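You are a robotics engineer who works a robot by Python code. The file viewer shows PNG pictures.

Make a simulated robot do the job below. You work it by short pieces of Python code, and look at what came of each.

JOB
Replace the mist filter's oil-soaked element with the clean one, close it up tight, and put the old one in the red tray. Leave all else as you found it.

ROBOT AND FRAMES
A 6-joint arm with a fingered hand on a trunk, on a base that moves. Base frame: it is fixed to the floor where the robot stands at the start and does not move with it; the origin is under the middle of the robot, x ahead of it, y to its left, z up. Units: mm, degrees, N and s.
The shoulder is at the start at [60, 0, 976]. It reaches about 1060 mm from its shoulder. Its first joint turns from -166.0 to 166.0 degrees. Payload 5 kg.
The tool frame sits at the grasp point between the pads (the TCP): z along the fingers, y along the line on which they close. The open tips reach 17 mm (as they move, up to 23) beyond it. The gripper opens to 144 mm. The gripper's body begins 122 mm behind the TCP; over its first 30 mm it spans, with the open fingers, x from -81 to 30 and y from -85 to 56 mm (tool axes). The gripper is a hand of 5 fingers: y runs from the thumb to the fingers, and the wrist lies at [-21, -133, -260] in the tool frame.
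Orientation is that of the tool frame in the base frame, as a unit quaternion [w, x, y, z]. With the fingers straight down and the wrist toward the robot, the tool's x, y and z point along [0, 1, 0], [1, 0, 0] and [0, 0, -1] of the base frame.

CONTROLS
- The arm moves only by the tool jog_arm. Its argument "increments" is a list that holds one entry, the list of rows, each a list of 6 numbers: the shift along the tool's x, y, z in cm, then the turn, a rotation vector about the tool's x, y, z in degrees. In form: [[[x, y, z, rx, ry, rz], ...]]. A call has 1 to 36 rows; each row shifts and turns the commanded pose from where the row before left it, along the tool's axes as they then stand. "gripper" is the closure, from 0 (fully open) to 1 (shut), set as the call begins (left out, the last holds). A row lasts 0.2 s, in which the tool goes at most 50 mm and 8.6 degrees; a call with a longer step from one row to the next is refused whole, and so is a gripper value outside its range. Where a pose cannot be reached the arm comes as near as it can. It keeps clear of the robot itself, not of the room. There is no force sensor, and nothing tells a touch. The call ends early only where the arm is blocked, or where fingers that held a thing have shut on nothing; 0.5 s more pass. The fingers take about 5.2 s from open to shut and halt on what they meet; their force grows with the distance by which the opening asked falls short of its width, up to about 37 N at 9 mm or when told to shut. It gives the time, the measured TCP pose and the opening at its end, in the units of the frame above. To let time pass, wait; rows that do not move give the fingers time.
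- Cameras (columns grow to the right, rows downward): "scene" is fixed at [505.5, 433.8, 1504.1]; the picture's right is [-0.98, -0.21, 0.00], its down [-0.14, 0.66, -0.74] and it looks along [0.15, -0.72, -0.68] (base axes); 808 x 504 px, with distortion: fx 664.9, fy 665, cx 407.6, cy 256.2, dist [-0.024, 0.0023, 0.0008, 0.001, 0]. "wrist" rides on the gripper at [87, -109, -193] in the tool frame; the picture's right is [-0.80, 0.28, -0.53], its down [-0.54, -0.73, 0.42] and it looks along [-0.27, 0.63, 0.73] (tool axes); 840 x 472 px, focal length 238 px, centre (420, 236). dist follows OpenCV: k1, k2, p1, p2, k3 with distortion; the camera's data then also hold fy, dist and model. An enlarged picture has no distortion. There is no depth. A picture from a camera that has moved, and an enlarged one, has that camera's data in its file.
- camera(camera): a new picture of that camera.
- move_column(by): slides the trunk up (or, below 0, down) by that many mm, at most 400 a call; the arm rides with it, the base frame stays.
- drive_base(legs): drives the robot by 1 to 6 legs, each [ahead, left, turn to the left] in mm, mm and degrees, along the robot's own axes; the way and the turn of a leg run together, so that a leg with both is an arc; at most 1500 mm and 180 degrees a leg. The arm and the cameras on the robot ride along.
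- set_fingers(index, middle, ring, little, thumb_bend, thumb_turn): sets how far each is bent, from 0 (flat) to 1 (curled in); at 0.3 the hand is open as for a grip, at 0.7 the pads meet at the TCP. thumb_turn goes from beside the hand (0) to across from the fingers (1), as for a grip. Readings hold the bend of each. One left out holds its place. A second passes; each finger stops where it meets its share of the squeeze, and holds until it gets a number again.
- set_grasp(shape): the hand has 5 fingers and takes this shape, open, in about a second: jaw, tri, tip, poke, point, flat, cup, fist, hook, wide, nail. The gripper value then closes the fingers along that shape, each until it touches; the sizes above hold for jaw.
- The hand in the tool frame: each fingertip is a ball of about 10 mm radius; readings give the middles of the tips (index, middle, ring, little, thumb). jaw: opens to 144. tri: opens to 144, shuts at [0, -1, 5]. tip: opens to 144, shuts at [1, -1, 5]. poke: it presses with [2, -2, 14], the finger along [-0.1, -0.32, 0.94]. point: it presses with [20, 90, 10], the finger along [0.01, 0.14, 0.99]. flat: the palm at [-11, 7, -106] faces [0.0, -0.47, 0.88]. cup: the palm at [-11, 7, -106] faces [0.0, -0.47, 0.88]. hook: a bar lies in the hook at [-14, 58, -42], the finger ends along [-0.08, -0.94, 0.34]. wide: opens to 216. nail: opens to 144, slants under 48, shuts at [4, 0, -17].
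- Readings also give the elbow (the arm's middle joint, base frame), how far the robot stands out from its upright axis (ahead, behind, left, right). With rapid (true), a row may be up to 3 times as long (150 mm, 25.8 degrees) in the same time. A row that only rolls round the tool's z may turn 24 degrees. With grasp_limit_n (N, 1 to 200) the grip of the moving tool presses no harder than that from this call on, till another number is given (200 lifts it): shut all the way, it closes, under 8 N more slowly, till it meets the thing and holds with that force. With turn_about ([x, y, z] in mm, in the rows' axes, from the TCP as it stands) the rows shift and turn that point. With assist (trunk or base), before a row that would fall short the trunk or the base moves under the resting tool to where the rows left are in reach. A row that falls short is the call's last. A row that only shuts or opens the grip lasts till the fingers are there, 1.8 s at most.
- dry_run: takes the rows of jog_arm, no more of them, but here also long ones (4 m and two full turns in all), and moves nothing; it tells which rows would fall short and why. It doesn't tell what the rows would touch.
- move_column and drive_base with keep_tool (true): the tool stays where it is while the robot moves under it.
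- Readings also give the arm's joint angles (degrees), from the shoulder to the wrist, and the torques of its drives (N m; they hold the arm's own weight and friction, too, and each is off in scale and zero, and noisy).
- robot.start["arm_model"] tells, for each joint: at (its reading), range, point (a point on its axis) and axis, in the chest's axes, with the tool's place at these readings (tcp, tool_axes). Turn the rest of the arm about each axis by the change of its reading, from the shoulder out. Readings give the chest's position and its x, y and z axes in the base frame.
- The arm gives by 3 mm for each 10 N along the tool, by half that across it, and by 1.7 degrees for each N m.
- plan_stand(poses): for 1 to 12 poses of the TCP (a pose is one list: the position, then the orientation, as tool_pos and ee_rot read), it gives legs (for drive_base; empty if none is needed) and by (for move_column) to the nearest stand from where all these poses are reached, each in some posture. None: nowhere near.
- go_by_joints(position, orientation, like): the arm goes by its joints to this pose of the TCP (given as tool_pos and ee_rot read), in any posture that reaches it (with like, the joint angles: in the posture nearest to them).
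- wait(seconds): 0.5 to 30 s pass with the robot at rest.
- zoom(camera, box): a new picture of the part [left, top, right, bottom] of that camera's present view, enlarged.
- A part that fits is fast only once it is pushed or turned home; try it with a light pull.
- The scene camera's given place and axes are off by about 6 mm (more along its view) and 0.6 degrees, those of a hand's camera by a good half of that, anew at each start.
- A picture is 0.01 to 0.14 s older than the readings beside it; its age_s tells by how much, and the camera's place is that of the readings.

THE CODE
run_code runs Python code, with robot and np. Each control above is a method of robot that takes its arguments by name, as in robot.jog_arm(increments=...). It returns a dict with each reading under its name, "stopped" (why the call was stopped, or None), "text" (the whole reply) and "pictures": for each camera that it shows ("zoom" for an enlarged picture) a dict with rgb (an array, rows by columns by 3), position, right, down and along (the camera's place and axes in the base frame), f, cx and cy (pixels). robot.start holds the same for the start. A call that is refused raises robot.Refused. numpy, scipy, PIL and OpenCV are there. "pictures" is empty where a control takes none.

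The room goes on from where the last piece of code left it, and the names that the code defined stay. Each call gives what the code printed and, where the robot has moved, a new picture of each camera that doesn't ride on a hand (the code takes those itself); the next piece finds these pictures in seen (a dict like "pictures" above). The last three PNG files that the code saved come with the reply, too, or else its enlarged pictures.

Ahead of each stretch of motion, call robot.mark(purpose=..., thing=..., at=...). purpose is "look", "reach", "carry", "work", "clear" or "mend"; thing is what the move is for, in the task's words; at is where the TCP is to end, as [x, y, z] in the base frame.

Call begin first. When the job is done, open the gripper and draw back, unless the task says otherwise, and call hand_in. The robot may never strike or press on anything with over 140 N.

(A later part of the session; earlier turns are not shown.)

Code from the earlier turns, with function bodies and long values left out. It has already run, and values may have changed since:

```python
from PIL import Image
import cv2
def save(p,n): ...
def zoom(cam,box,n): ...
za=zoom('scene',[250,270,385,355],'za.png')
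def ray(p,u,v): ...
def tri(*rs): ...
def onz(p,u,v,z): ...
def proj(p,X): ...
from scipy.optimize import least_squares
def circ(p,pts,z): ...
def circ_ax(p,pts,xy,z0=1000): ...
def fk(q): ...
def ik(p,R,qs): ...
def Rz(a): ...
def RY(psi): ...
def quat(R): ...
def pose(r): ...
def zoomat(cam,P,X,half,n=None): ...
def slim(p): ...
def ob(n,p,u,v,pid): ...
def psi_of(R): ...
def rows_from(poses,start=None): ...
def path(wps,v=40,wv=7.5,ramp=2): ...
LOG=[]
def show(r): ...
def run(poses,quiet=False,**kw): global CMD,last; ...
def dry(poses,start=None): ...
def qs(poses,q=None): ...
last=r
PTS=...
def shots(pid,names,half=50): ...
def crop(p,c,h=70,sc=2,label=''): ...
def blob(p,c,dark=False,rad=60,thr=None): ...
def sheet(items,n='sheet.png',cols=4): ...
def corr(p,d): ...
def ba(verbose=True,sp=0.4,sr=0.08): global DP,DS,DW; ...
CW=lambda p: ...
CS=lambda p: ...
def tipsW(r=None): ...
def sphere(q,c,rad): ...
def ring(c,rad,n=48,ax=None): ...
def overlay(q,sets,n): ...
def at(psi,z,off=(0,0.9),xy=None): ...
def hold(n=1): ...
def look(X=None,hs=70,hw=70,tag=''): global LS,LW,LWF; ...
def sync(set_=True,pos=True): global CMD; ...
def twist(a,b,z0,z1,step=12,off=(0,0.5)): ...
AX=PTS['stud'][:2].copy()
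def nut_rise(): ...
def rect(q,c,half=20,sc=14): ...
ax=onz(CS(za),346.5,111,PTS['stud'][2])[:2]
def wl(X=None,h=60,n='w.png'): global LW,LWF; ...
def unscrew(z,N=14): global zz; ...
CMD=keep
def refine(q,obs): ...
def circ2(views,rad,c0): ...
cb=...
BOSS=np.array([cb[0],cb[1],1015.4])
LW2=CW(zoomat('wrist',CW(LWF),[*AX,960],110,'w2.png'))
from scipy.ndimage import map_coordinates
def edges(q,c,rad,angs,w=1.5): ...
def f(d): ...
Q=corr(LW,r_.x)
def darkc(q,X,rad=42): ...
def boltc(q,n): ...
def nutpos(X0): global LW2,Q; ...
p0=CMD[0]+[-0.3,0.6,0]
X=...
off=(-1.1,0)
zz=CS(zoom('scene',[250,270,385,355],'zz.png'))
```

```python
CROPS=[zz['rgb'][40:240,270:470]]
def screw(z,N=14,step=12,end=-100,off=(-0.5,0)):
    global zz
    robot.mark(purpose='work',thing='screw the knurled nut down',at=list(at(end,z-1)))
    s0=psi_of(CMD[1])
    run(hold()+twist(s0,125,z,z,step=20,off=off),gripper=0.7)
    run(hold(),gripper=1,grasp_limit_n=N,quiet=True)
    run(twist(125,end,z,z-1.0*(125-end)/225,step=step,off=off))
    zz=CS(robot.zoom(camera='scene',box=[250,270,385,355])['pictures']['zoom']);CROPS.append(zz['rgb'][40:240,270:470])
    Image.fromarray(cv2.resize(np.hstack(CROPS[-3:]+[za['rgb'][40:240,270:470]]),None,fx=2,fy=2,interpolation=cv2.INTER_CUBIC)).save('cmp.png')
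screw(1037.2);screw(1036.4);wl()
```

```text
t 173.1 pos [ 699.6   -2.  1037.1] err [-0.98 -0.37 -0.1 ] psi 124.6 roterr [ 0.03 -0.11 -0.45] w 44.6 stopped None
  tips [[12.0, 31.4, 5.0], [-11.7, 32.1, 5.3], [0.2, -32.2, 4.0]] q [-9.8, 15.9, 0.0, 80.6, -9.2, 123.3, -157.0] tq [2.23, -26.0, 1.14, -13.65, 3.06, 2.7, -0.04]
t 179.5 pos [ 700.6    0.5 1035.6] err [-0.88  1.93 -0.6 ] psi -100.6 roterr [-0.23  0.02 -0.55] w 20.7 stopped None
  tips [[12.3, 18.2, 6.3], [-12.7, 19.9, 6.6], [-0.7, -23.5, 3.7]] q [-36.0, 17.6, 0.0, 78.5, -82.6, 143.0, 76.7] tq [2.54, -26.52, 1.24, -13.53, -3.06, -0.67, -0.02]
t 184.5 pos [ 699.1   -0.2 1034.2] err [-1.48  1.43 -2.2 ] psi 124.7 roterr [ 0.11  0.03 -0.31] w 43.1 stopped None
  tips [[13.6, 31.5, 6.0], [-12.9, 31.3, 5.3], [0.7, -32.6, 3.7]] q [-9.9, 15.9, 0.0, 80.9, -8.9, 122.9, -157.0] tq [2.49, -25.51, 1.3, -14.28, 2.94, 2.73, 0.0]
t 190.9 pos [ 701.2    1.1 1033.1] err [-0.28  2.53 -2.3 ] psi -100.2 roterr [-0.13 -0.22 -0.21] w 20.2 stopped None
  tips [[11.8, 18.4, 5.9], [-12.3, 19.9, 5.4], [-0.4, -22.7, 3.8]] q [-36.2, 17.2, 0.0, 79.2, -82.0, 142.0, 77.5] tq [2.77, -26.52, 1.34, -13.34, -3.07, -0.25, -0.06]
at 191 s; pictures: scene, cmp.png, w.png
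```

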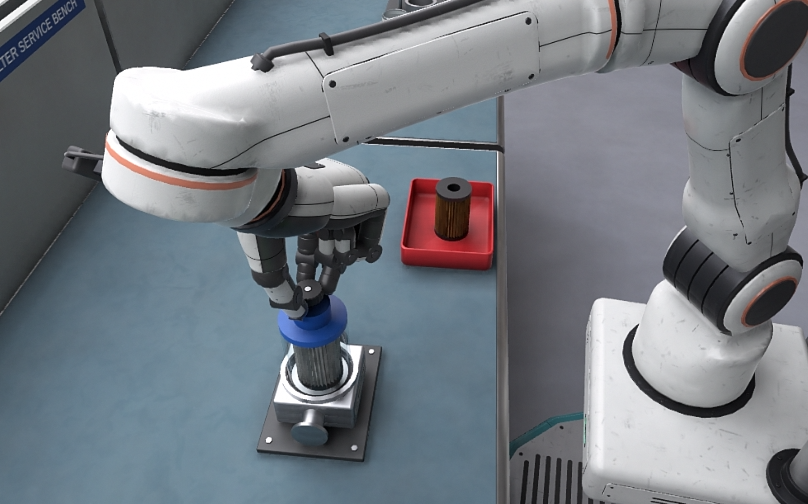

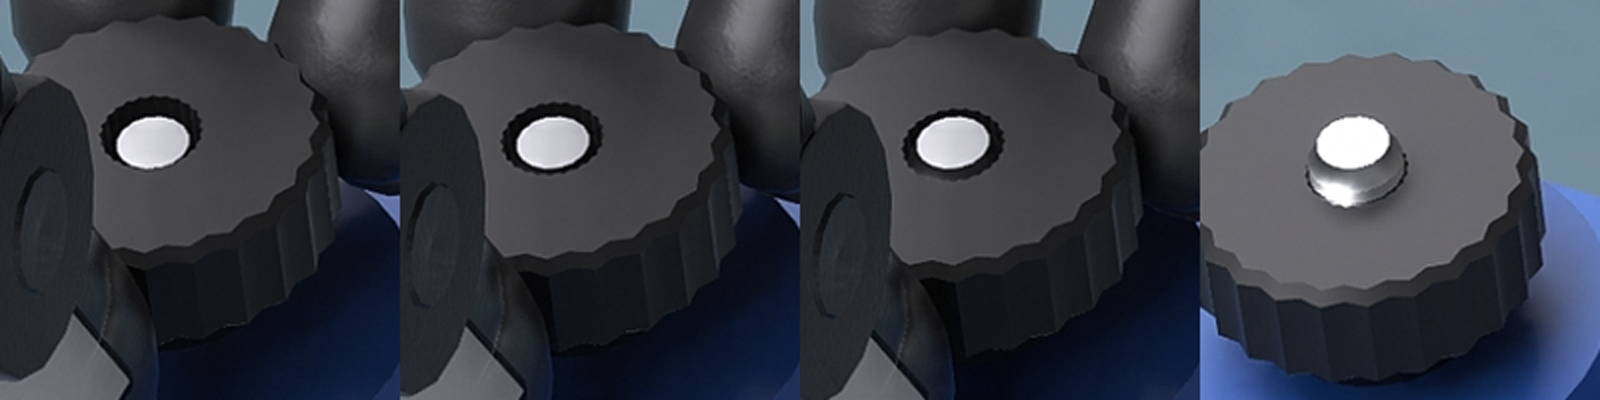

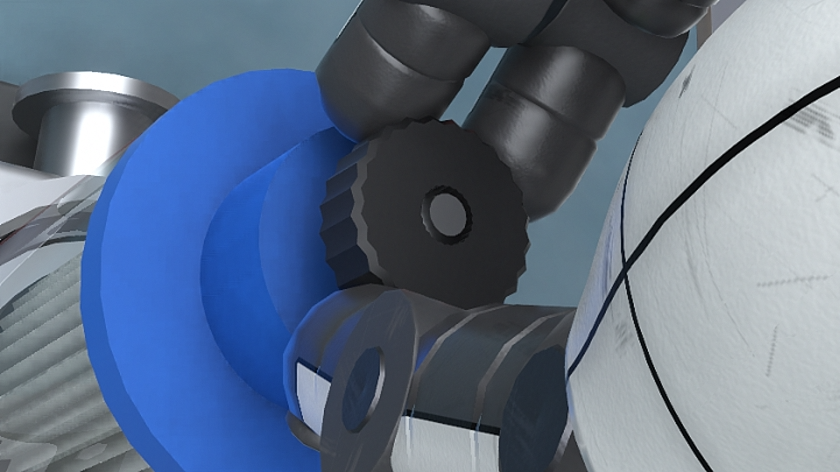

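```python
CMD[0]=CMD[0]+[-0.8,1.5,-1.8]
for z in (1035.3,1034.5,1033.8):
    screw(z)
    (c1,l1),(c2,l2)=LOG[-3],LOG[-1];e=(np.array(l1['tool_pos'])-c1[0]+np.array(l2['tool_pos'])-c2[0])/2
    CMD[0]=CMD[0]+0.6*e
wl()
```

```text
t 195.8 pos [ 700.3   -3.2 1034. ] err [-0.28 -1.57 -1.3 ] psi 124.9 roterr [ 0.1  -0.33 -0.09] w 44.0 stopped None
  tips [[13.1, 31.8, 6.1], [-12.0, 31.5, 5.8], [0.2, -32.9, 4.6]] q [-9.8, 15.8, 0.0, 80.9, -9.1, 122.9, -157.3] tq [1.7, -25.82, 1.15, -14.25, 2.94, 2.77, -0.01]
t 202.2 pos [ 701.2   -1.5 1034.4] err [-0.28 -0.07  0.1 ] psi -100.2 roterr [-0.04 -0.46 -0.21] w 21.6 stopped None
  tips [[11.4, 16.9, 5.4], [-12.3, 20.0, 6.0], [-1.7, -24.9, 4.6]] q [-36.1, 17.1, 0.0, 79.3, -81.6, 141.4, 78.1] tq [4.05, -26.92, 1.43, -13.64, -3.99, -1.1, 0.0]
t 206.9 pos [ 699.4   -2.9 1035. ] err [-1.18 -1.27  0.5 ] psi 124.7 roterr [ 0.29 -0.15 -0.31] w 41.8 stopped None
  tips [[11.6, 31.9, 5.5], [-12.0, 32.0, 5.7], [0.0, -32.6, 5.6]] q [-9.7, 15.7, 0.0, 81.1, -8.7, 122.7, -157.2] tq [1.63, -25.5, 1.37, -14.32, 2.96, 2.79, -0.03]
t 213.1 pos [ 702.     0.6 1032.6] err [ 0.52  2.03 -0.9 ] psi -100.1 roterr [-0.16 -0.56 -0.1 ] w 18.2 stopped None
  tips [[12.0, 16.9, 5.1], [-13.6, 19.8, 4.1], [-3.2, -23.3, 3.6]] q [-36.2, 17.3, 0.0, 79.2, -81.8, 141.5, 77.9] tq [3.61, -26.23, 1.2, -13.31, -3.68, -0.99, 0.05]
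t 218.1 pos [ 700.1   -1.5 1031. ] err [-0.48  0.13 -2.8 ] psi 124.9 roterr [ 0.    0.   -0.09] w 41.2 stopped None
  tips [[12.0, 32.0, 5.9], [-13.2, 30.6, 5.6], [-0.9, -32.6, 5.1]] q [-9.8, 16.2, 0.0, 80.9, -9.1, 123.0, -157.3] tq [1.79, -25.78, 1.45, -14.42, 2.91, 2.77, 0.01]
t 224.3 pos [ 700.4   -0.2 1032. ] err [-1.08  1.23 -0.8 ] psi -100.1 roterr [-0.25 -0.21 -0.1 ] w 18.6 stopped None
  tips [[13.0, 17.9, 5.6], [-12.5, 21.0, 5.7], [-0.3, -22.5, 3.9]] q [-36.1, 17.2, 0.0, 79.6, -81.2, 141.2, 78.2] tq [3.33, -25.91, 1.29, -13.38, -3.1, -1.27, 0.02]
at 224 s; pictures: scene, cmp.png, w.png
```

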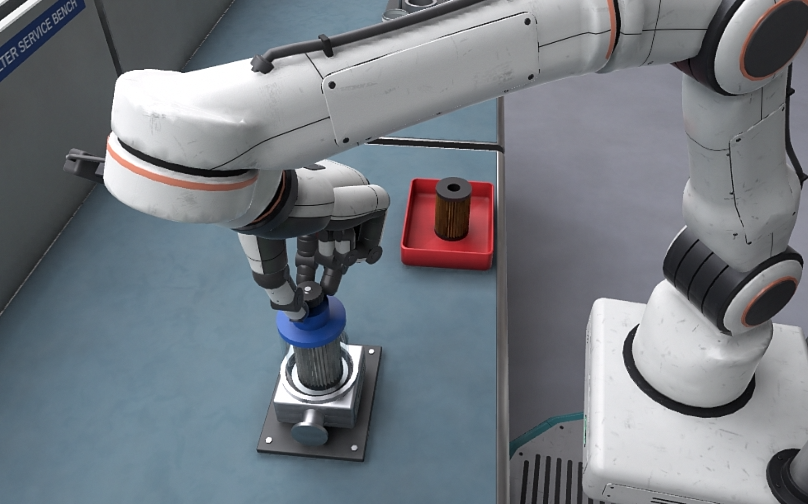

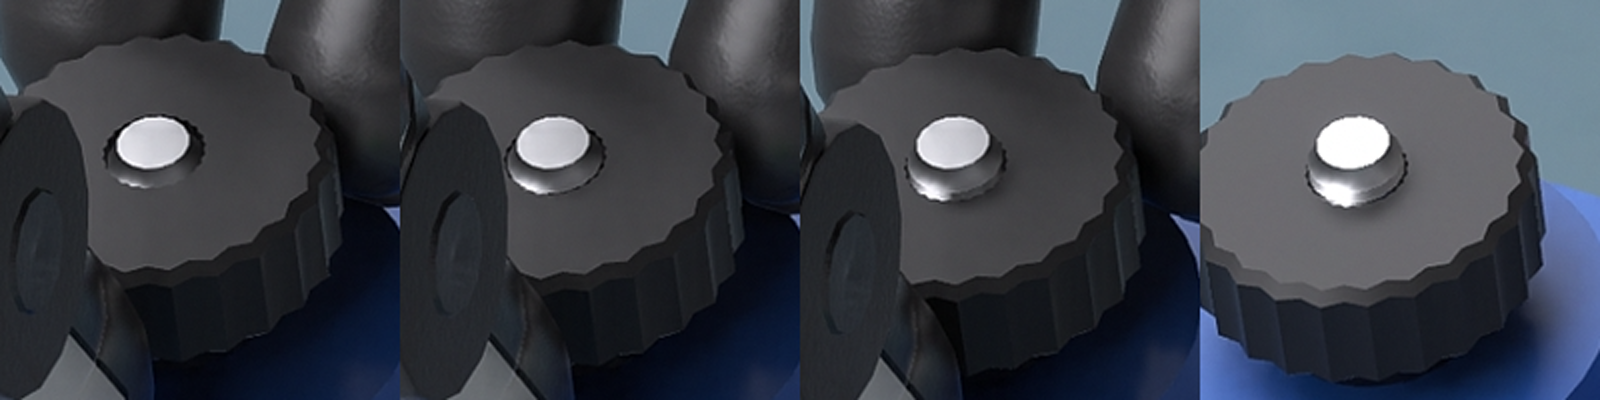

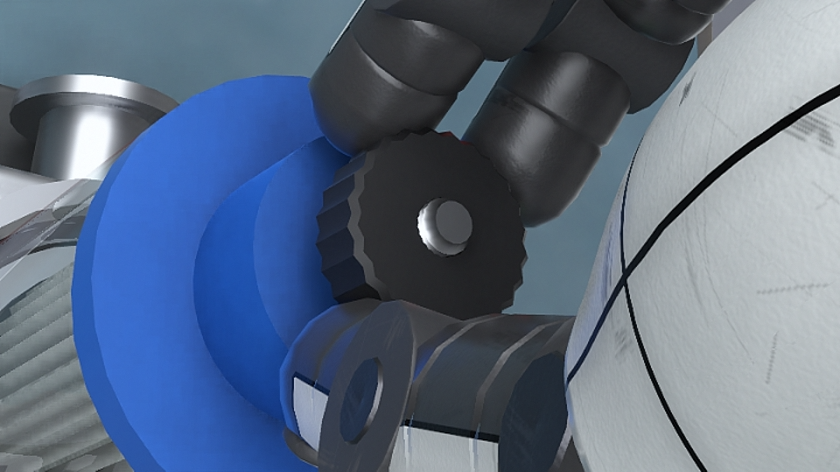

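```python
def nutmodel(c,ph,rt,rv,angs):
    a=np.asarray(angs,float);t=np.abs(((a-ph)/15+0.5)%1-0.5)*2;rr=rt+(rv-rt)*t
    return np.array(c)+np.c_[rr*np.cos(np.radians(a)),rr*np.sin(np.radians(a)),0*a]
def gradmag(q):
    g=cv2.GaussianBlur(np.log(q['rgb'].astype(np.float32).mean(2)+10),(0,0),1.0);return np.hypot(cv2.Sobel(g,cv2.CV_32F,1,0),cv2.Sobel(g,cv2.CV_32F,0,1))
def fit_scene(q,zr=np.arange(1031,1034.5,0.05)):
    G=gradmag(q);best=[];angs=np.arange(108,175,0.5)
    for z in zr:
        for ph in np.arange(0,15,0.5):
            uv=proj(q,nutmodel([*ax,z-1.2],ph,15,14.25,angs));best.append((map_coordinates(G,[uv[:,1],uv[:,0]],order=1).mean(),z,ph))
    return np.array(max(best))
def fit_wrist(q):
    G=np.minimum(gradmag(q),0.8);angs=np.arange(0,360,1.);best=[]
    for ph in np.arange(0,15,1.0):
        M=nutmodel([*AX,1032.3],ph,13.8,13.1,angs);uv=proj(q,M)
        for du in range(-16,17):
            for dv in range(-16,17):
                best.append((G[np.round(uv[:,1]+dv).astype(int),np.round(uv[:,0]+du).astype(int)].mean(),ph,du,dv))
    return np.array(max(best))
print('start',fit_scene(CS(za)),'now',fit_scene(zz),'wrist',fit_wrist(LW))
b=fit_scene(zz);overlay(zz,[nutmodel([*ax,b[1]-1.2],b[2],15,14.25,np.arange(0,360,7.5)+b[2]),nutmodel([*ax,b[1]],b[2],13.8,13.1,np.arange(0,360,7.5)+b[2])],'o.png')
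```

```text
start [   1.08 1034.45    6.5 ] now [   0.51 1033.25    2.5 ] wrist [ 0.46  3.    6.   -1.  ]
at 224 s; pictures: o.png
```

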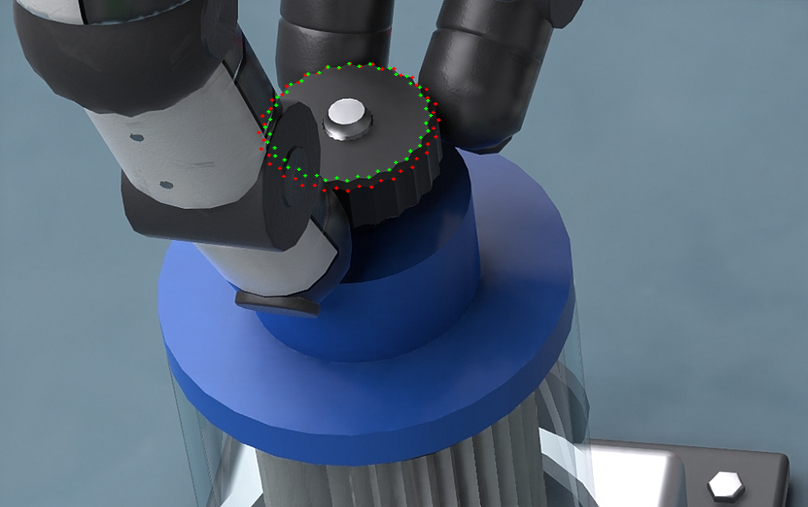

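```python
off=(-0.5,0);z=1032.6
robot.mark(purpose='work',thing='tighten the knurled nut',at=list(at(-80,1032)))
run(hold()+twist(-100,125,z,z,step=20,off=off),gripper=0.7)
run(hold(),gripper=1,grasp_limit_n=200)
TR=[]
def track():
    wl();b=fit_wrist(LW);ps=psi_of(pose(last)[1]);TR.append((ps,b[1],LW['rgb']))
    print('   psi %.1f phase %.1f rel %.1f score %.2f j7 %.2f'%(ps,b[1],(b[1]-ps)%15,b[0],last['joint torques'][6]),b[2:])
track()
run(twist(125,-17,z,z-0.5,off=off));track()
run(twist(-17,-39,z-0.5,z-0.6,step=8,off=off));track()
zz=CS(zoom('scene',[250,270,385,355],'zz.png'))
```

```text
t 229.3 pos [ 700.9   -0.8 1031.9] err [ 0.32  0.83 -0.7 ] psi 125.0 roterr [-0.11 -0.03  0.02] w 41.1 stopped None
  tips [[11.7, 31.0, 5.8], [-13.0, 32.4, 6.3], [-0.5, -32.6, 4.9]] q [-9.9, 16.0, 0.0, 81.0, -9.0, 122.6, -157.2] tq [2.35, -25.78, 1.48, -14.21, 2.92, 2.69, -0.04]
t 230.8 pos [ 699.7   -2.7 1030.8] err [-0.88 -1.07 -1.8 ] psi 124.8 roterr [ 0.33  0.1  -0.2 ] w 19.9 stopped None
  tips [[13.1, 18.8, 5.0], [-11.9, 23.9, 6.6], [1.0, -19.9, 4.2]] q [-9.6, 16.1, 0.0, 81.1, -8.9, 122.9, -157.4] tq [1.72, -26.86, 1.37, -15.02, 3.57, 2.48, -0.08]
   psi 124.8 phase 7.0 rel 2.2 score 0.33 j7 -0.08 [-11. -16.]
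t 234.0 pos [ 700.     2.8 1030.4] err [-1.13  3.66 -1.7 ] psi -17.0 roterr [ 0.32 -0.62  0.01] w 18.9 stopped None
  tips [[13.2, 17.0, 4.9], [-13.7, 22.2, 6.2], [0.4, -21.3, 3.6]] q [-34.1, -12.3, 0.0, 113.1, -52.1, 67.9, 45.3] tq [5.45, -16.88, 1.28, -19.26, -5.98, -3.43, -0.06]
   psi -17.0 phase 2.0 rel 4.0 score 0.40 j7 -0.06 [-5. 11.]
t 235.4 pos [ 700.8    3.5 1031.1] err [-0.5   4.45 -0.9 ] psi -39.1 roterr [-0.11 -0.56 -0.07] w 18.9 stopped None
  tips [[13.2, 17.0, 4.9], [-13.7, 22.2, 6.2], [0.4, -21.3, 3.6]] q [-38.6, -5.1, 0.0, 106.2, -63.7, 87.2, 61.7] tq [4.33, -18.23, 1.06, -15.92, -5.26, -0.78, -0.06]
   psi -39.1 phase 9.0 rel 3.1 score 0.42 j7 -0.06 [ 1. 11.]
at 235 s; pictures: scene, w.png, zz.png
```

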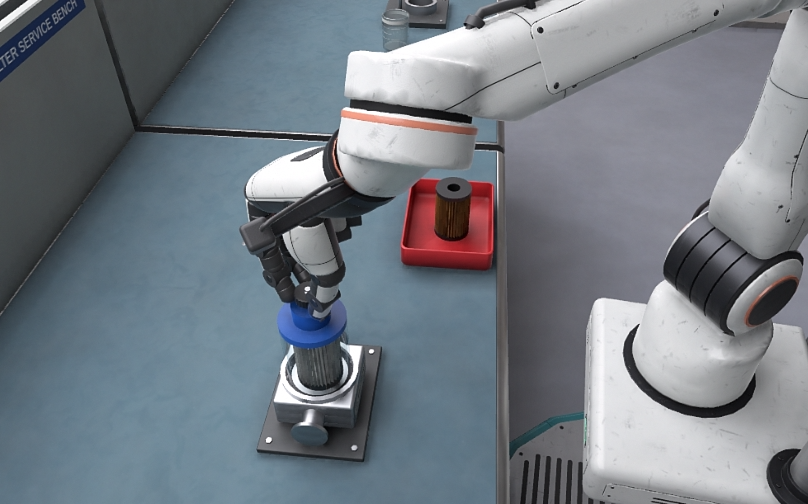

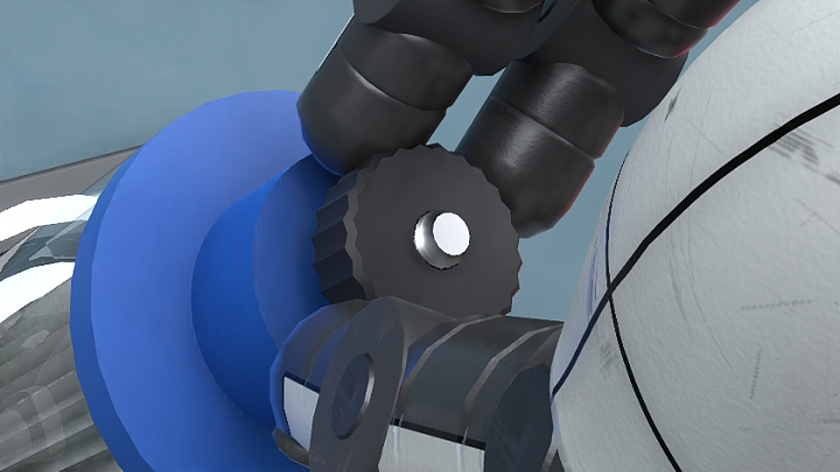

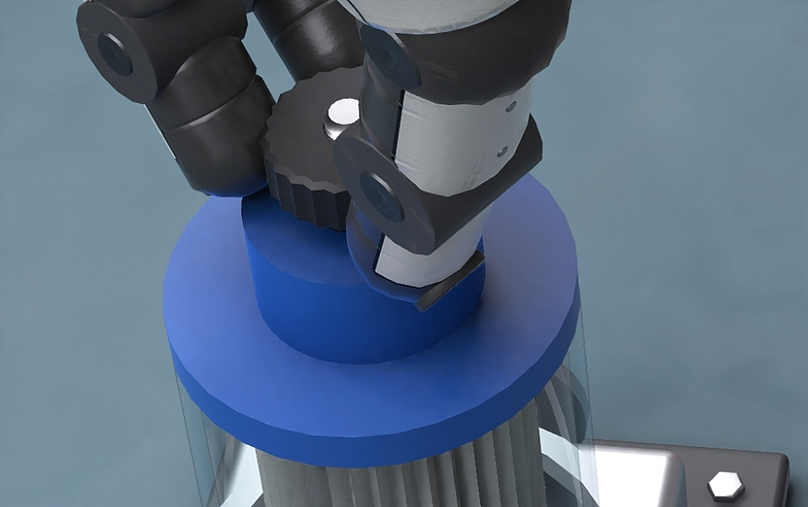

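```python
CMD[0]=CMD[0]-[0,1.5,0]
run(twist(-39,-61,z-0.6,z-0.6,step=8,off=off));track()
zz=CS(zoom('scene',[250,270,385,355],'zz.png'))
def cmpz(): Image.fromarray(cv2.resize(np.hstack([zz['rgb'][40:300,230:500],za['rgb'][40:300,230:500]]),None,fx=3,fy=3,interpolation=cv2.INTER_CUBIC)).save('cmp.png')
cmpz()
```

```text
t 236.7 pos [ 700.4    1.8 1030.9] err [-1.02  2.9  -1.1 ] psi -60.7 roterr [-0.11 -0.5   0.32] w 18.8 stopped None
  tips [[12.3, 17.4, 5.6], [-12.3, 22.9, 6.2], [-0.7, -21.1, 3.3]] q [-39.8, 3.2, 0.0, 97.2, -70.4, 106.1, 70.9] tq [3.62, -22.34, 1.45, -16.25, -4.87, -0.96, 0.06]
   psi -60.7 phase 4.0 rel 4.7 score 0.43 j7 0.06 [8. 7.]
at 237 s; pictures: scene, w.png, zz.png, cmp.png
```

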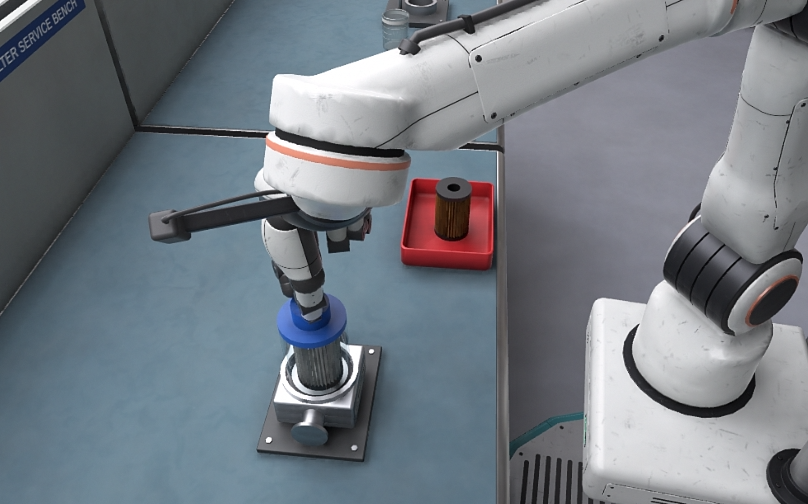

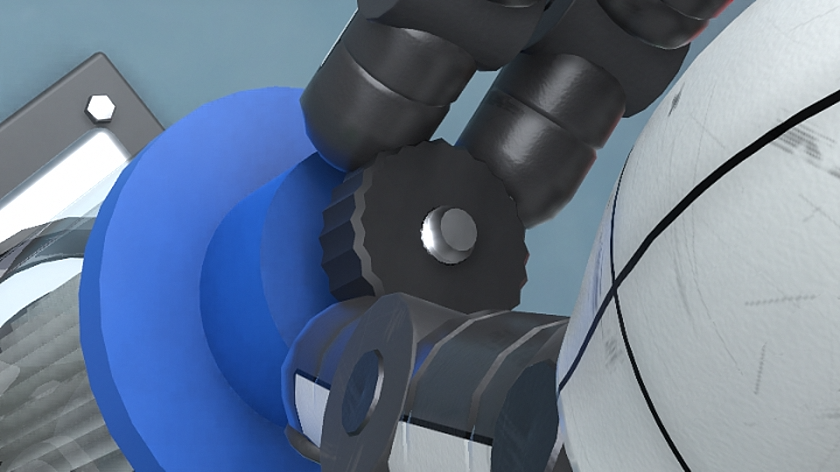

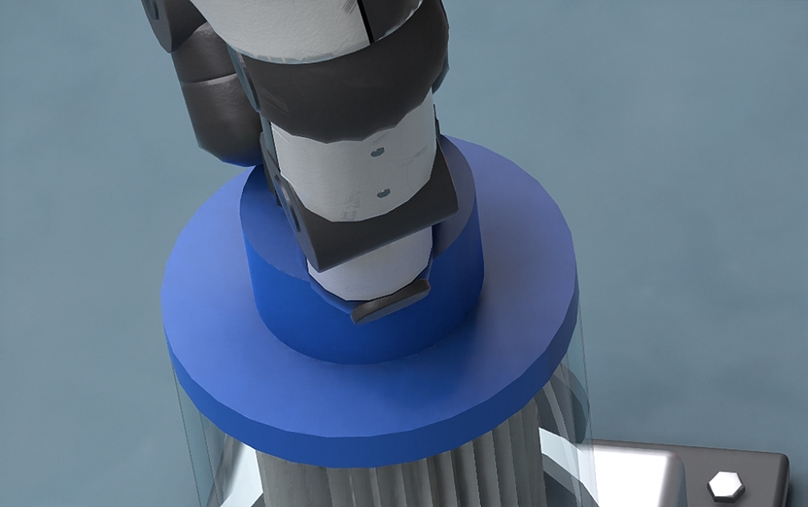

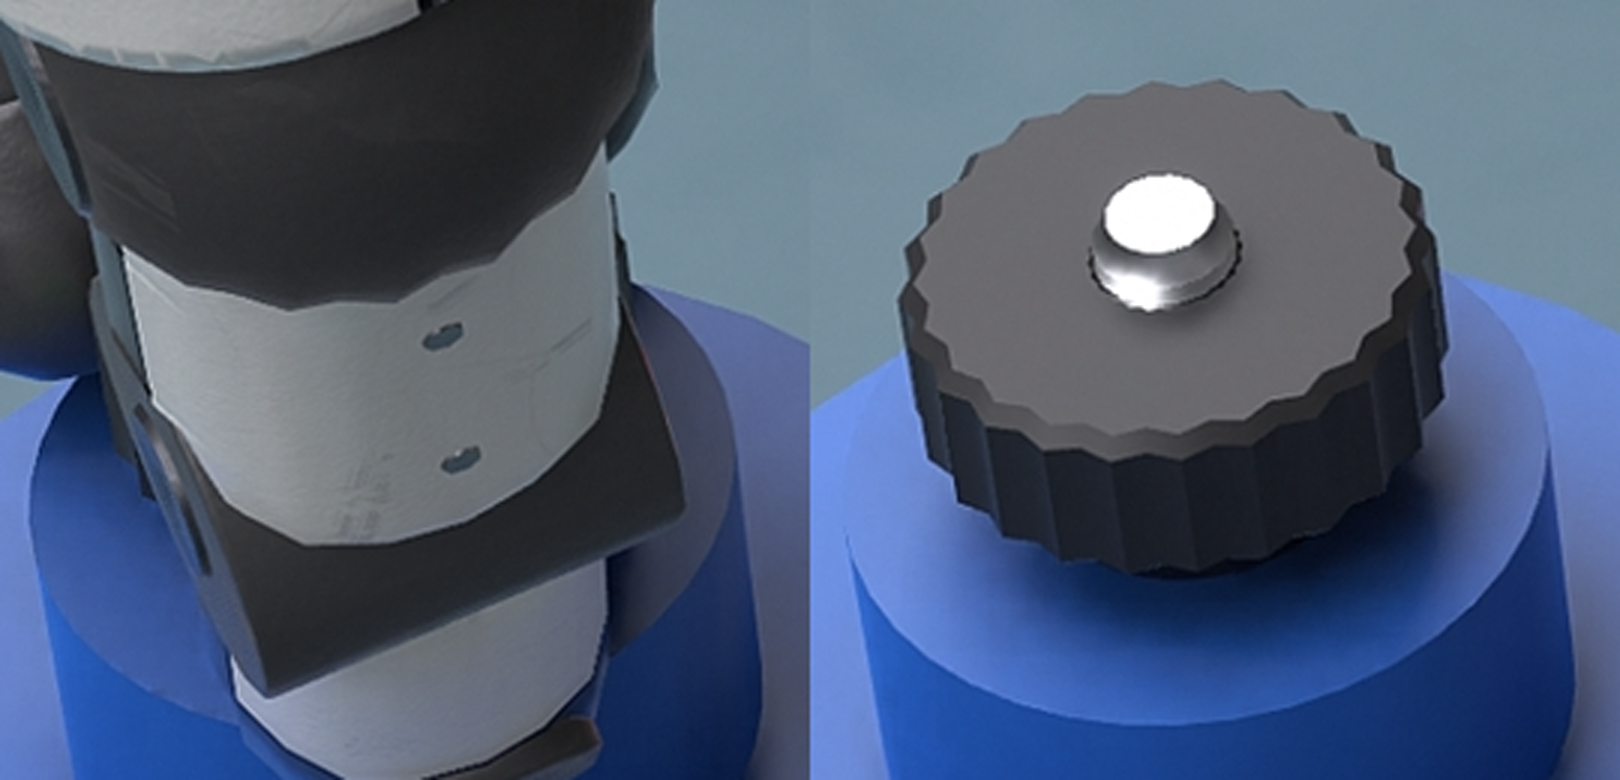

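```python
run(twist(-61,-83,z-0.6,z-0.6,step=8,off=off));track()
def trs(): Image.fromarray(np.clip(np.hstack([t[2][90:360,280:580] for t in TR[-4:]])*1.7,0,255).astype(np.uint8)).resize((1680,378),Image.BICUBIC).save('tr.png')
trs()
```

```text
t 238.0 pos [ 704.1    1.6 1031.4] err [ 2.62  2.88 -0.6 ] psi -82.3 roterr [-0.32 -0.48  0.68] w 17.7 stopped None
  tips [[11.6, 15.3, 5.4], [-11.8, 24.0, 5.9], [-1.4, -20.8, 3.8]] q [-38.4, 11.4, 0.0, 87.2, -76.0, 125.0, 76.4] tq [3.11, -25.26, 1.36, -13.29, -3.1, 1.25, -0.1]
   psi -82.3 phase 0.0 rel 7.3 score 0.47 j7 -0.10 [5. 2.]
at 238 s; pictures: scene, w.png, tr.png
```

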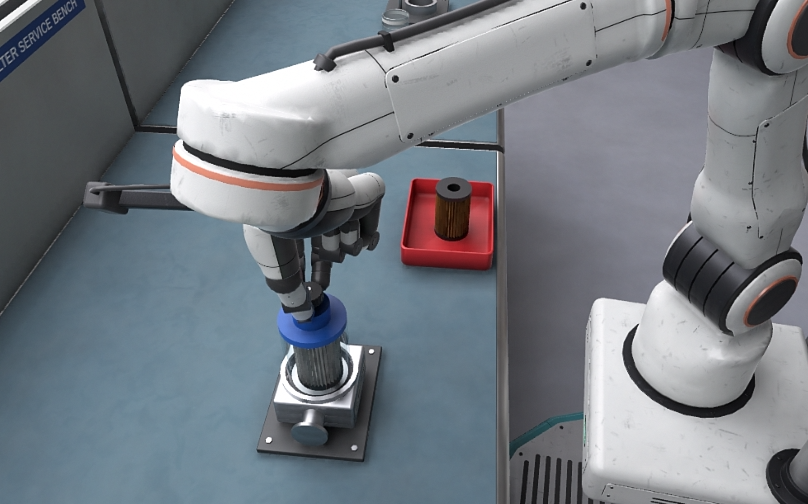

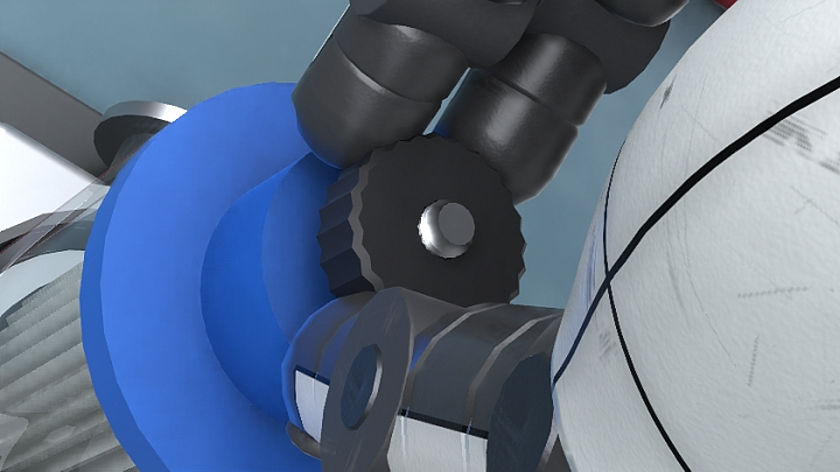

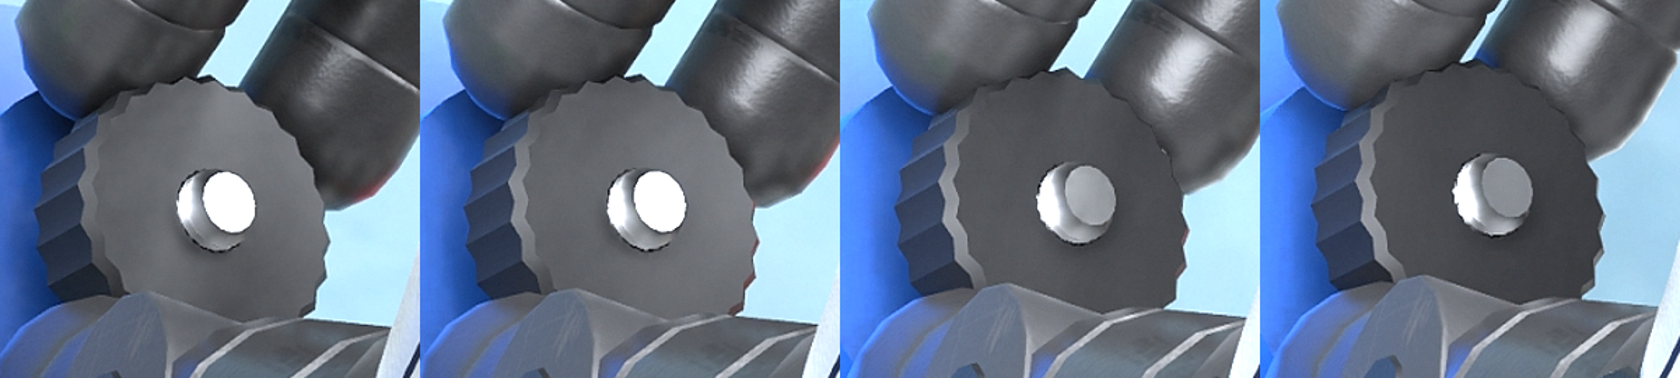

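```python
run(twist(-83,-94,z-0.6,z-0.6,step=6,off=off));track();trs()
zz=CS(zoom('scene',[250,270,385,355],'zz.png'));cmpz()
```

```text
t 239.2 pos [ 702.8    0.8 1031.2] err [ 1.31  2.18 -0.8 ] psi -93.6 roterr [-0.24 -0.45  0.45] w 17.8 stopped None
  tips [[13.8, 16.4, 4.6], [-12.4, 22.8, 6.4], [-0.5, -21.0, 4.0]] q [-37.1, 15.2, 0.0, 82.3, -79.2, 135.0, 77.9] tq [3.58, -28.45, 1.27, -13.52, -3.58, 0.6, 0.0]
   psi -93.6 phase 3.0 rel 6.6 score 0.42 j7 0.00 [-3.  6.]
at 239 s; pictures: scene, tr.png, zz.png, cmp.png
```

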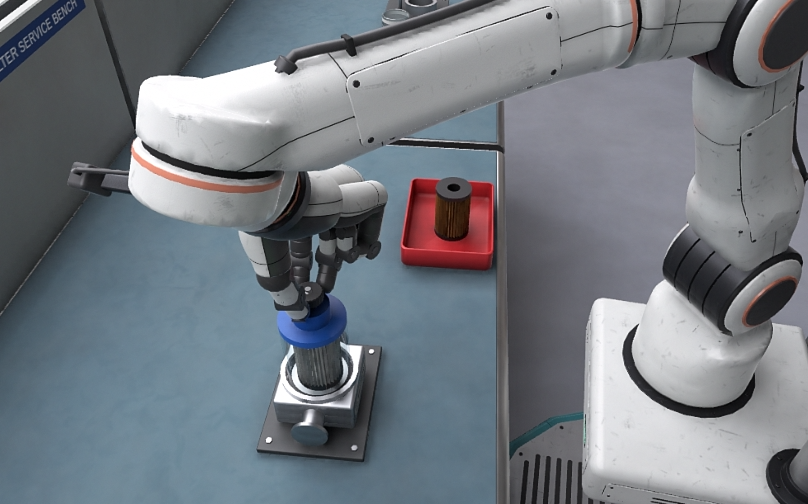

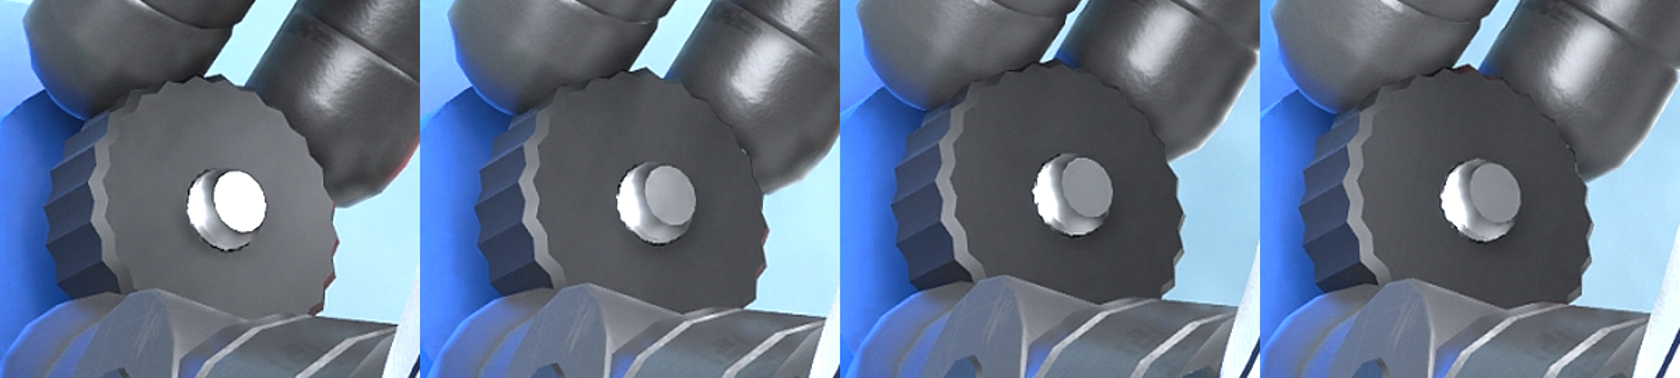

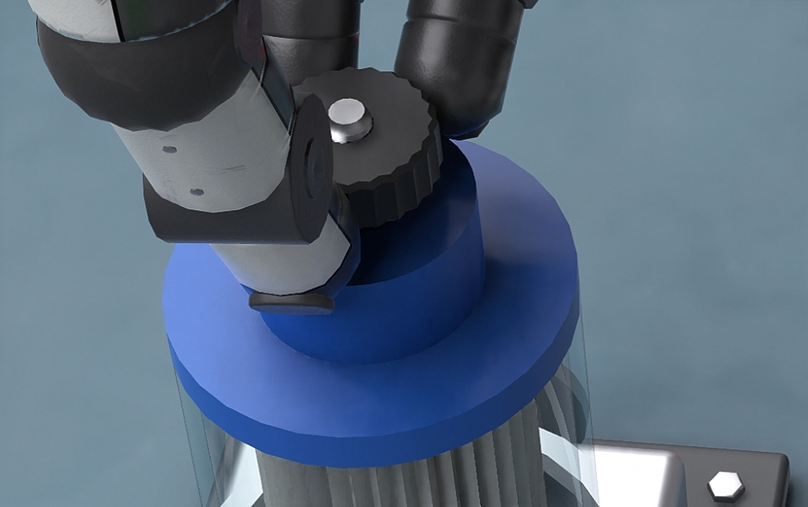

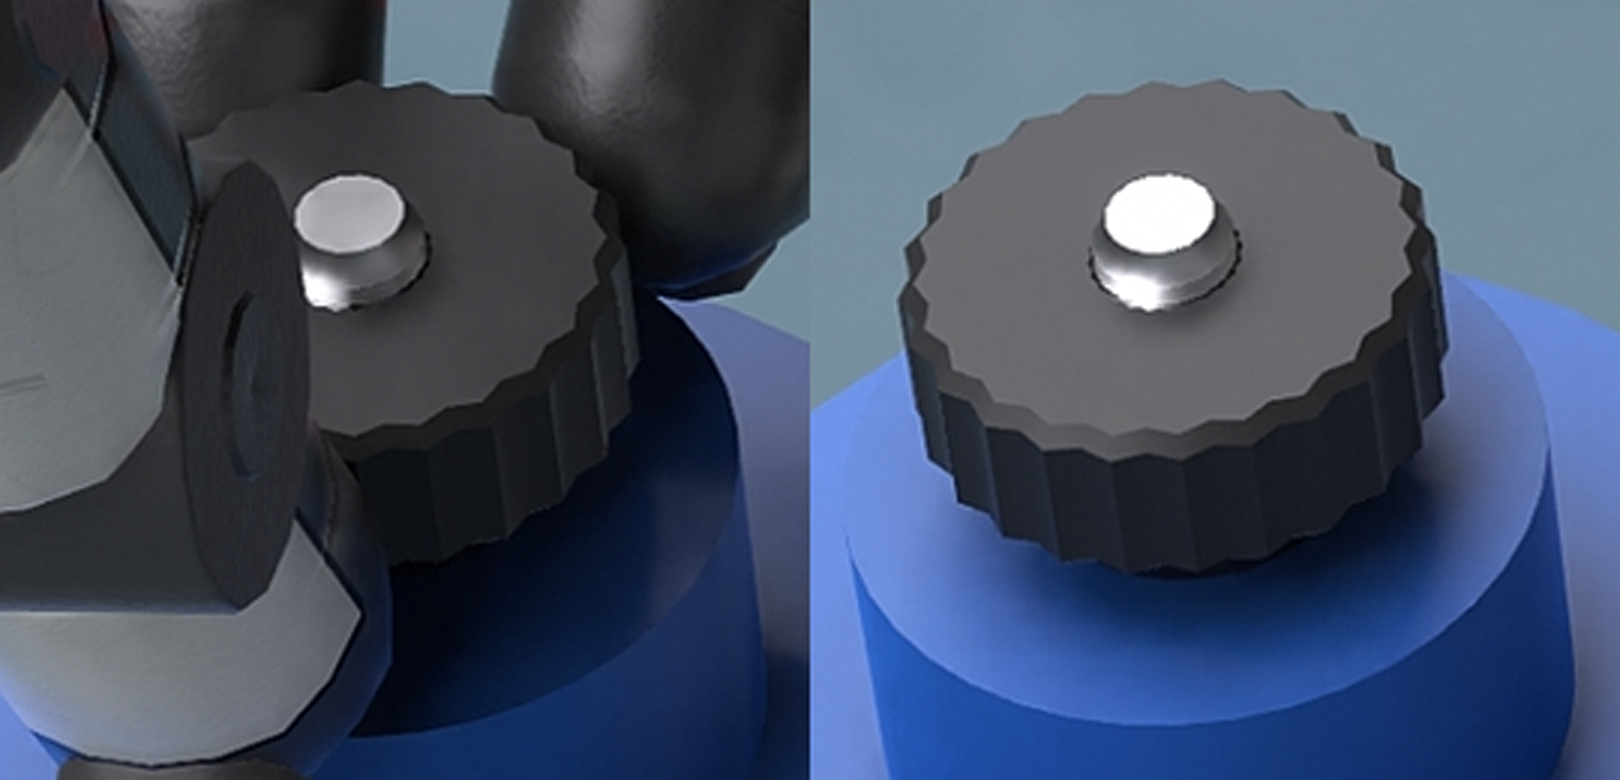

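```python
robot.mark(purpose='work',thing='tighten the knurled nut',at=list(at(-20,1032)))
z=1032.6;off=(-0.8,-0.3)
run(hold()+twist(-94,60,z,z,step=20,off=off),gripper=0.7);track()
zz=CS(zoom('scene',[250,270,385,355],'zz.png'))
run(hold(),gripper=1);track()
ps=60
for k in range(3):
    run(twist(ps,ps-22,z,z,step=8,off=off));ps-=22;track()
    if abs((TR[-1][1]-TR[-2][1]+7.5)%15-7.5)<2.5: break
trs();zz=CS(zoom('scene',[250,270,385,355],'zz.png'));cmpz()
```

```text
t 243.0 pos [ 699.5    1.4 1034. ] err [-0.94  2.08  1.4 ] psi 59.9 roterr [-0.23 -0.41 -0.13] w 42.6 stopped None
  tips [[12.7, 32.6, 5.6], [-12.4, 32.1, 5.6], [-0.3, -32.8, 5.5]] q [-9.7, -7.7, 0.0, 108.3, 14.2, 68.2, -81.7] tq [1.69, -17.24, 1.25, -16.71, 2.54, -0.49, -0.02]
   psi 59.9 phase 2.0 rel 2.1 score 0.40 j7 -0.02 [-11.   4.]
t 244.9 pos [ 698.4    0.1 1033.2] err [-2.04  0.78  0.6 ] psi 59.7 roterr [-0.17 -0.19 -0.27] w 20.1 stopped None
  tips [[12.3, 16.6, 5.0], [-13.0, 17.7, 4.2], [0.8, -22.3, 3.8]] q [-9.7, -7.7, 0.0, 108.5, 14.2, 68.2, -81.6] tq [2.0, -17.93, 1.26, -17.77, 3.27, -1.26, -0.1]
   psi 59.7 phase 3.0 rel 3.3 score 0.41 j7 -0.10 [-16.   0.]
t 246.4 pos [ 698.3    1.6 1032. ] err [-2.43  2.13 -0.6 ] psi 38.3 roterr [0.05 0.1  0.3 ] w 18.1 stopped None
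  tips [[13.2, 15.2, 4.9], [-12.8, 19.1, 4.6], [-5.2, -22.2, 2.6]] q [-14.9, -13.5, 0.0, 113.9, 5.1, 54.4, -47.2] tq [3.64, -14.61, 1.34, -18.83, 0.67, -3.81, -0.14]
   psi 38.3 phase 13.0 rel 4.7 score 0.43 j7 -0.14 [-14.   2.]
t 247.9 pos [ 699.9    1.6 1032.1] err [-1.16  2.09 -0.5 ] psi 16.7 roterr [-0.05 -0.25  0.67] w 18.3 stopped None
  tips [[13.2, 15.2, 4.9], [-12.8, 19.1, 4.6], [-4.3, -21.9, 3.2]] q [-22.7, -16.2, 0.0, 116.4, -18.5, 49.8, -4.5] tq [4.21, -13.3, 1.45, -18.3, -1.55, -3.55, 0.02]
   psi 16.7 phase 7.0 rel 5.3 score 0.37 j7 0.02 [-3. 13.]
t 249.2 pos [ 700.2    1.9 1032. ] err [-1.17  2.48 -0.6 ] psi -5.3 roterr [ 0.06 -0.41  0.73] w 18.8 stopped None
  tips [[13.2, 15.2, 4.9], [-14.5, 18.9, 4.2], [-3.4, -22.2, 2.8]] q [-30.8, -14.5, 0.0, 115.0, -43.1, 59.6, 31.8] tq [2.8, -14.64, 1.44, -17.89, -2.78, -2.19, 0.14]
   psi -5.3 phase 6.0 rel 11.3 score 0.38 j7 0.14 [-4.  8.]
at 249 s; pictures: scene, tr.png, zz.png, cmp.png
```

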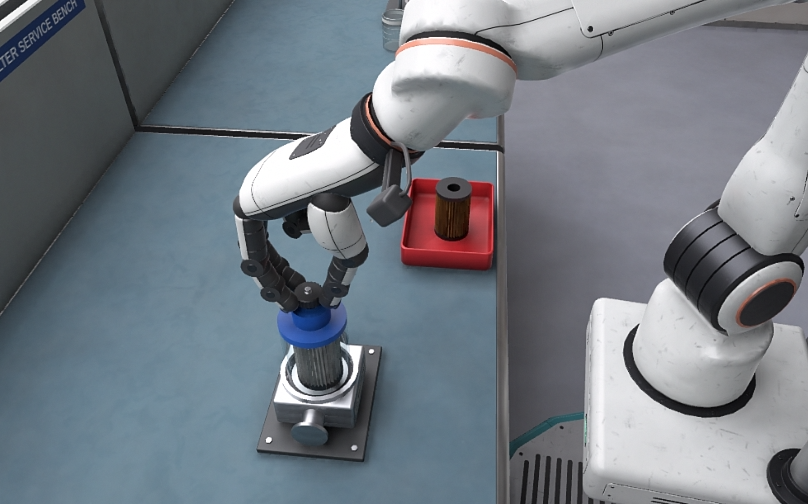

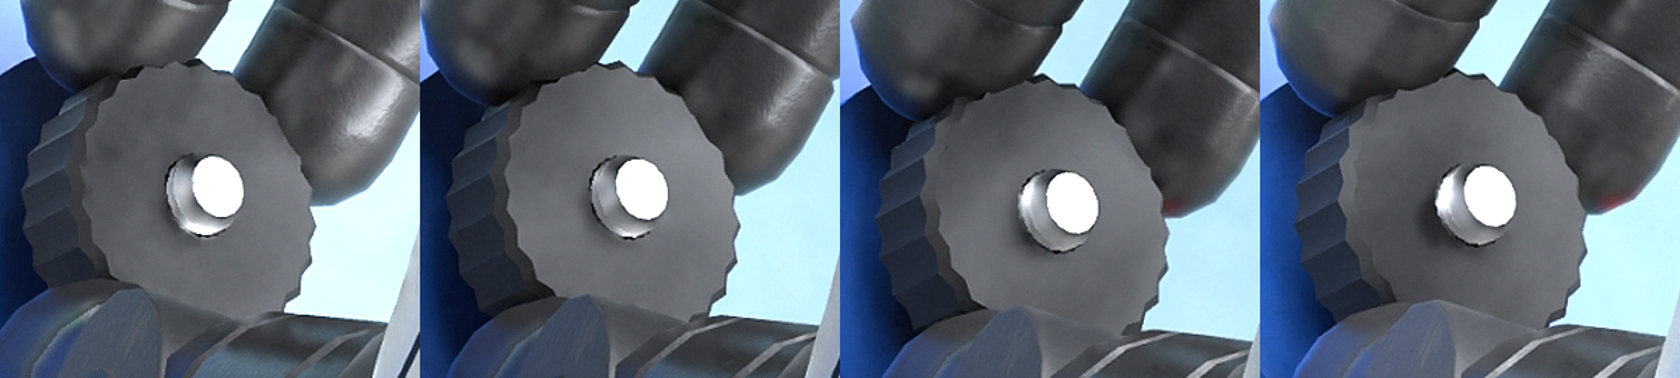

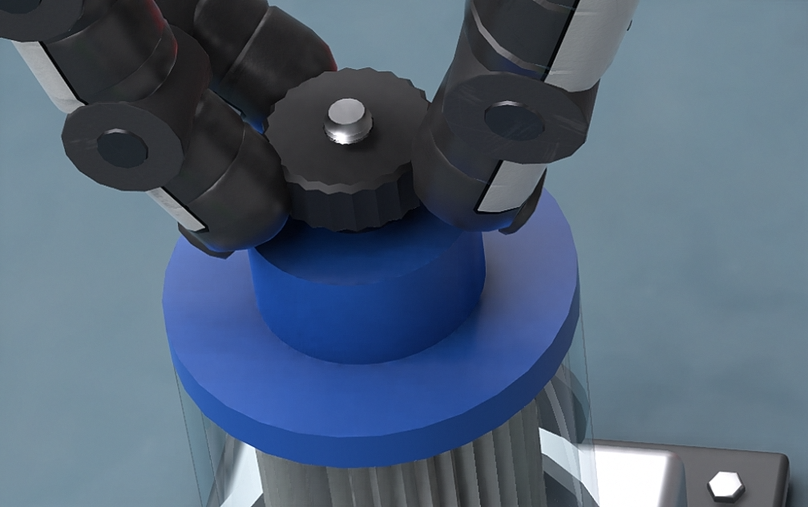

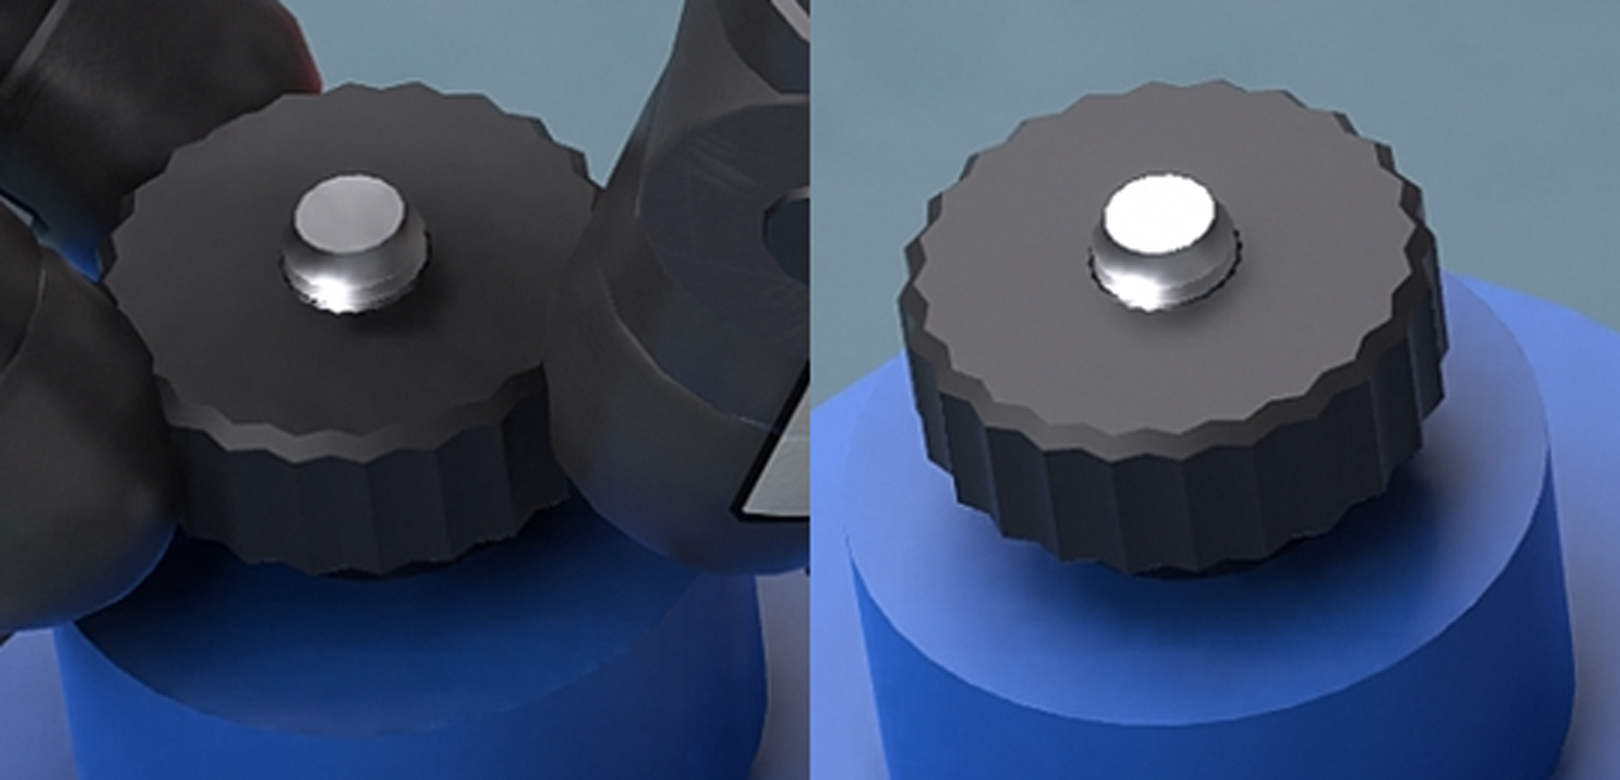

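```python
z_prev=zz
run(twist(ps,ps-10,z,z,step=5,off=off));ps-=10;track()
zz=CS(zoom('scene',[250,270,385,355],'zz.png'))
Image.fromarray(cv2.resize(np.hstack([z_prev['rgb'][40:300,230:500],zz['rgb'][40:300,230:500]]),None,fx=3,fy=3,interpolation=cv2.INTER_CUBIC)).save('cmp.png')
def fit_front(q):
    G=gradmag(q);best=[];angs=np.arange(75,140,0.5)
    for z_ in np.arange(1031.3,1033,0.04):
        for ph in np.arange(0,15,0.25):
            uv=proj(q,nutmodel([*ax,z_-1.2],ph,15,14.25,angs));best.append((map_coordinates(G,[uv[:,1],uv[:,0]],order=1).mean(),z_,ph))
    return np.array(max(best))
print(fit_front(CS(za)),fit_front(z_prev),fit_front(zz))
```

```text
t 250.7 pos [ 704.7    2.7 1031. ] err [ 3.2   3.35 -1.6 ] psi -15.3 roterr [ 0.23 -0.11  0.73] w 16.5 stopped None
  tips [[9.7, 11.3, 4.1], [-14.7, 15.2, 2.5], [17.5, 3.6, -5.3]] q [-33.4, -11.7, 0.0, 112.3, -50.7, 67.2, 42.7] tq [1.97, -18.94, 1.36, -14.49, -1.87, 2.45, -0.46]
   psi -15.3 phase 1.0 rel 1.3 score 0.28 j7 -0.46 [-4. 15.]
[   1.62 1032.58    6.  ] [   1.5  1032.42    4.5 ] [   0.34 1031.3    13.  ]
at 251 s; pictures: scene, w.png, zz.png, cmp.png
```

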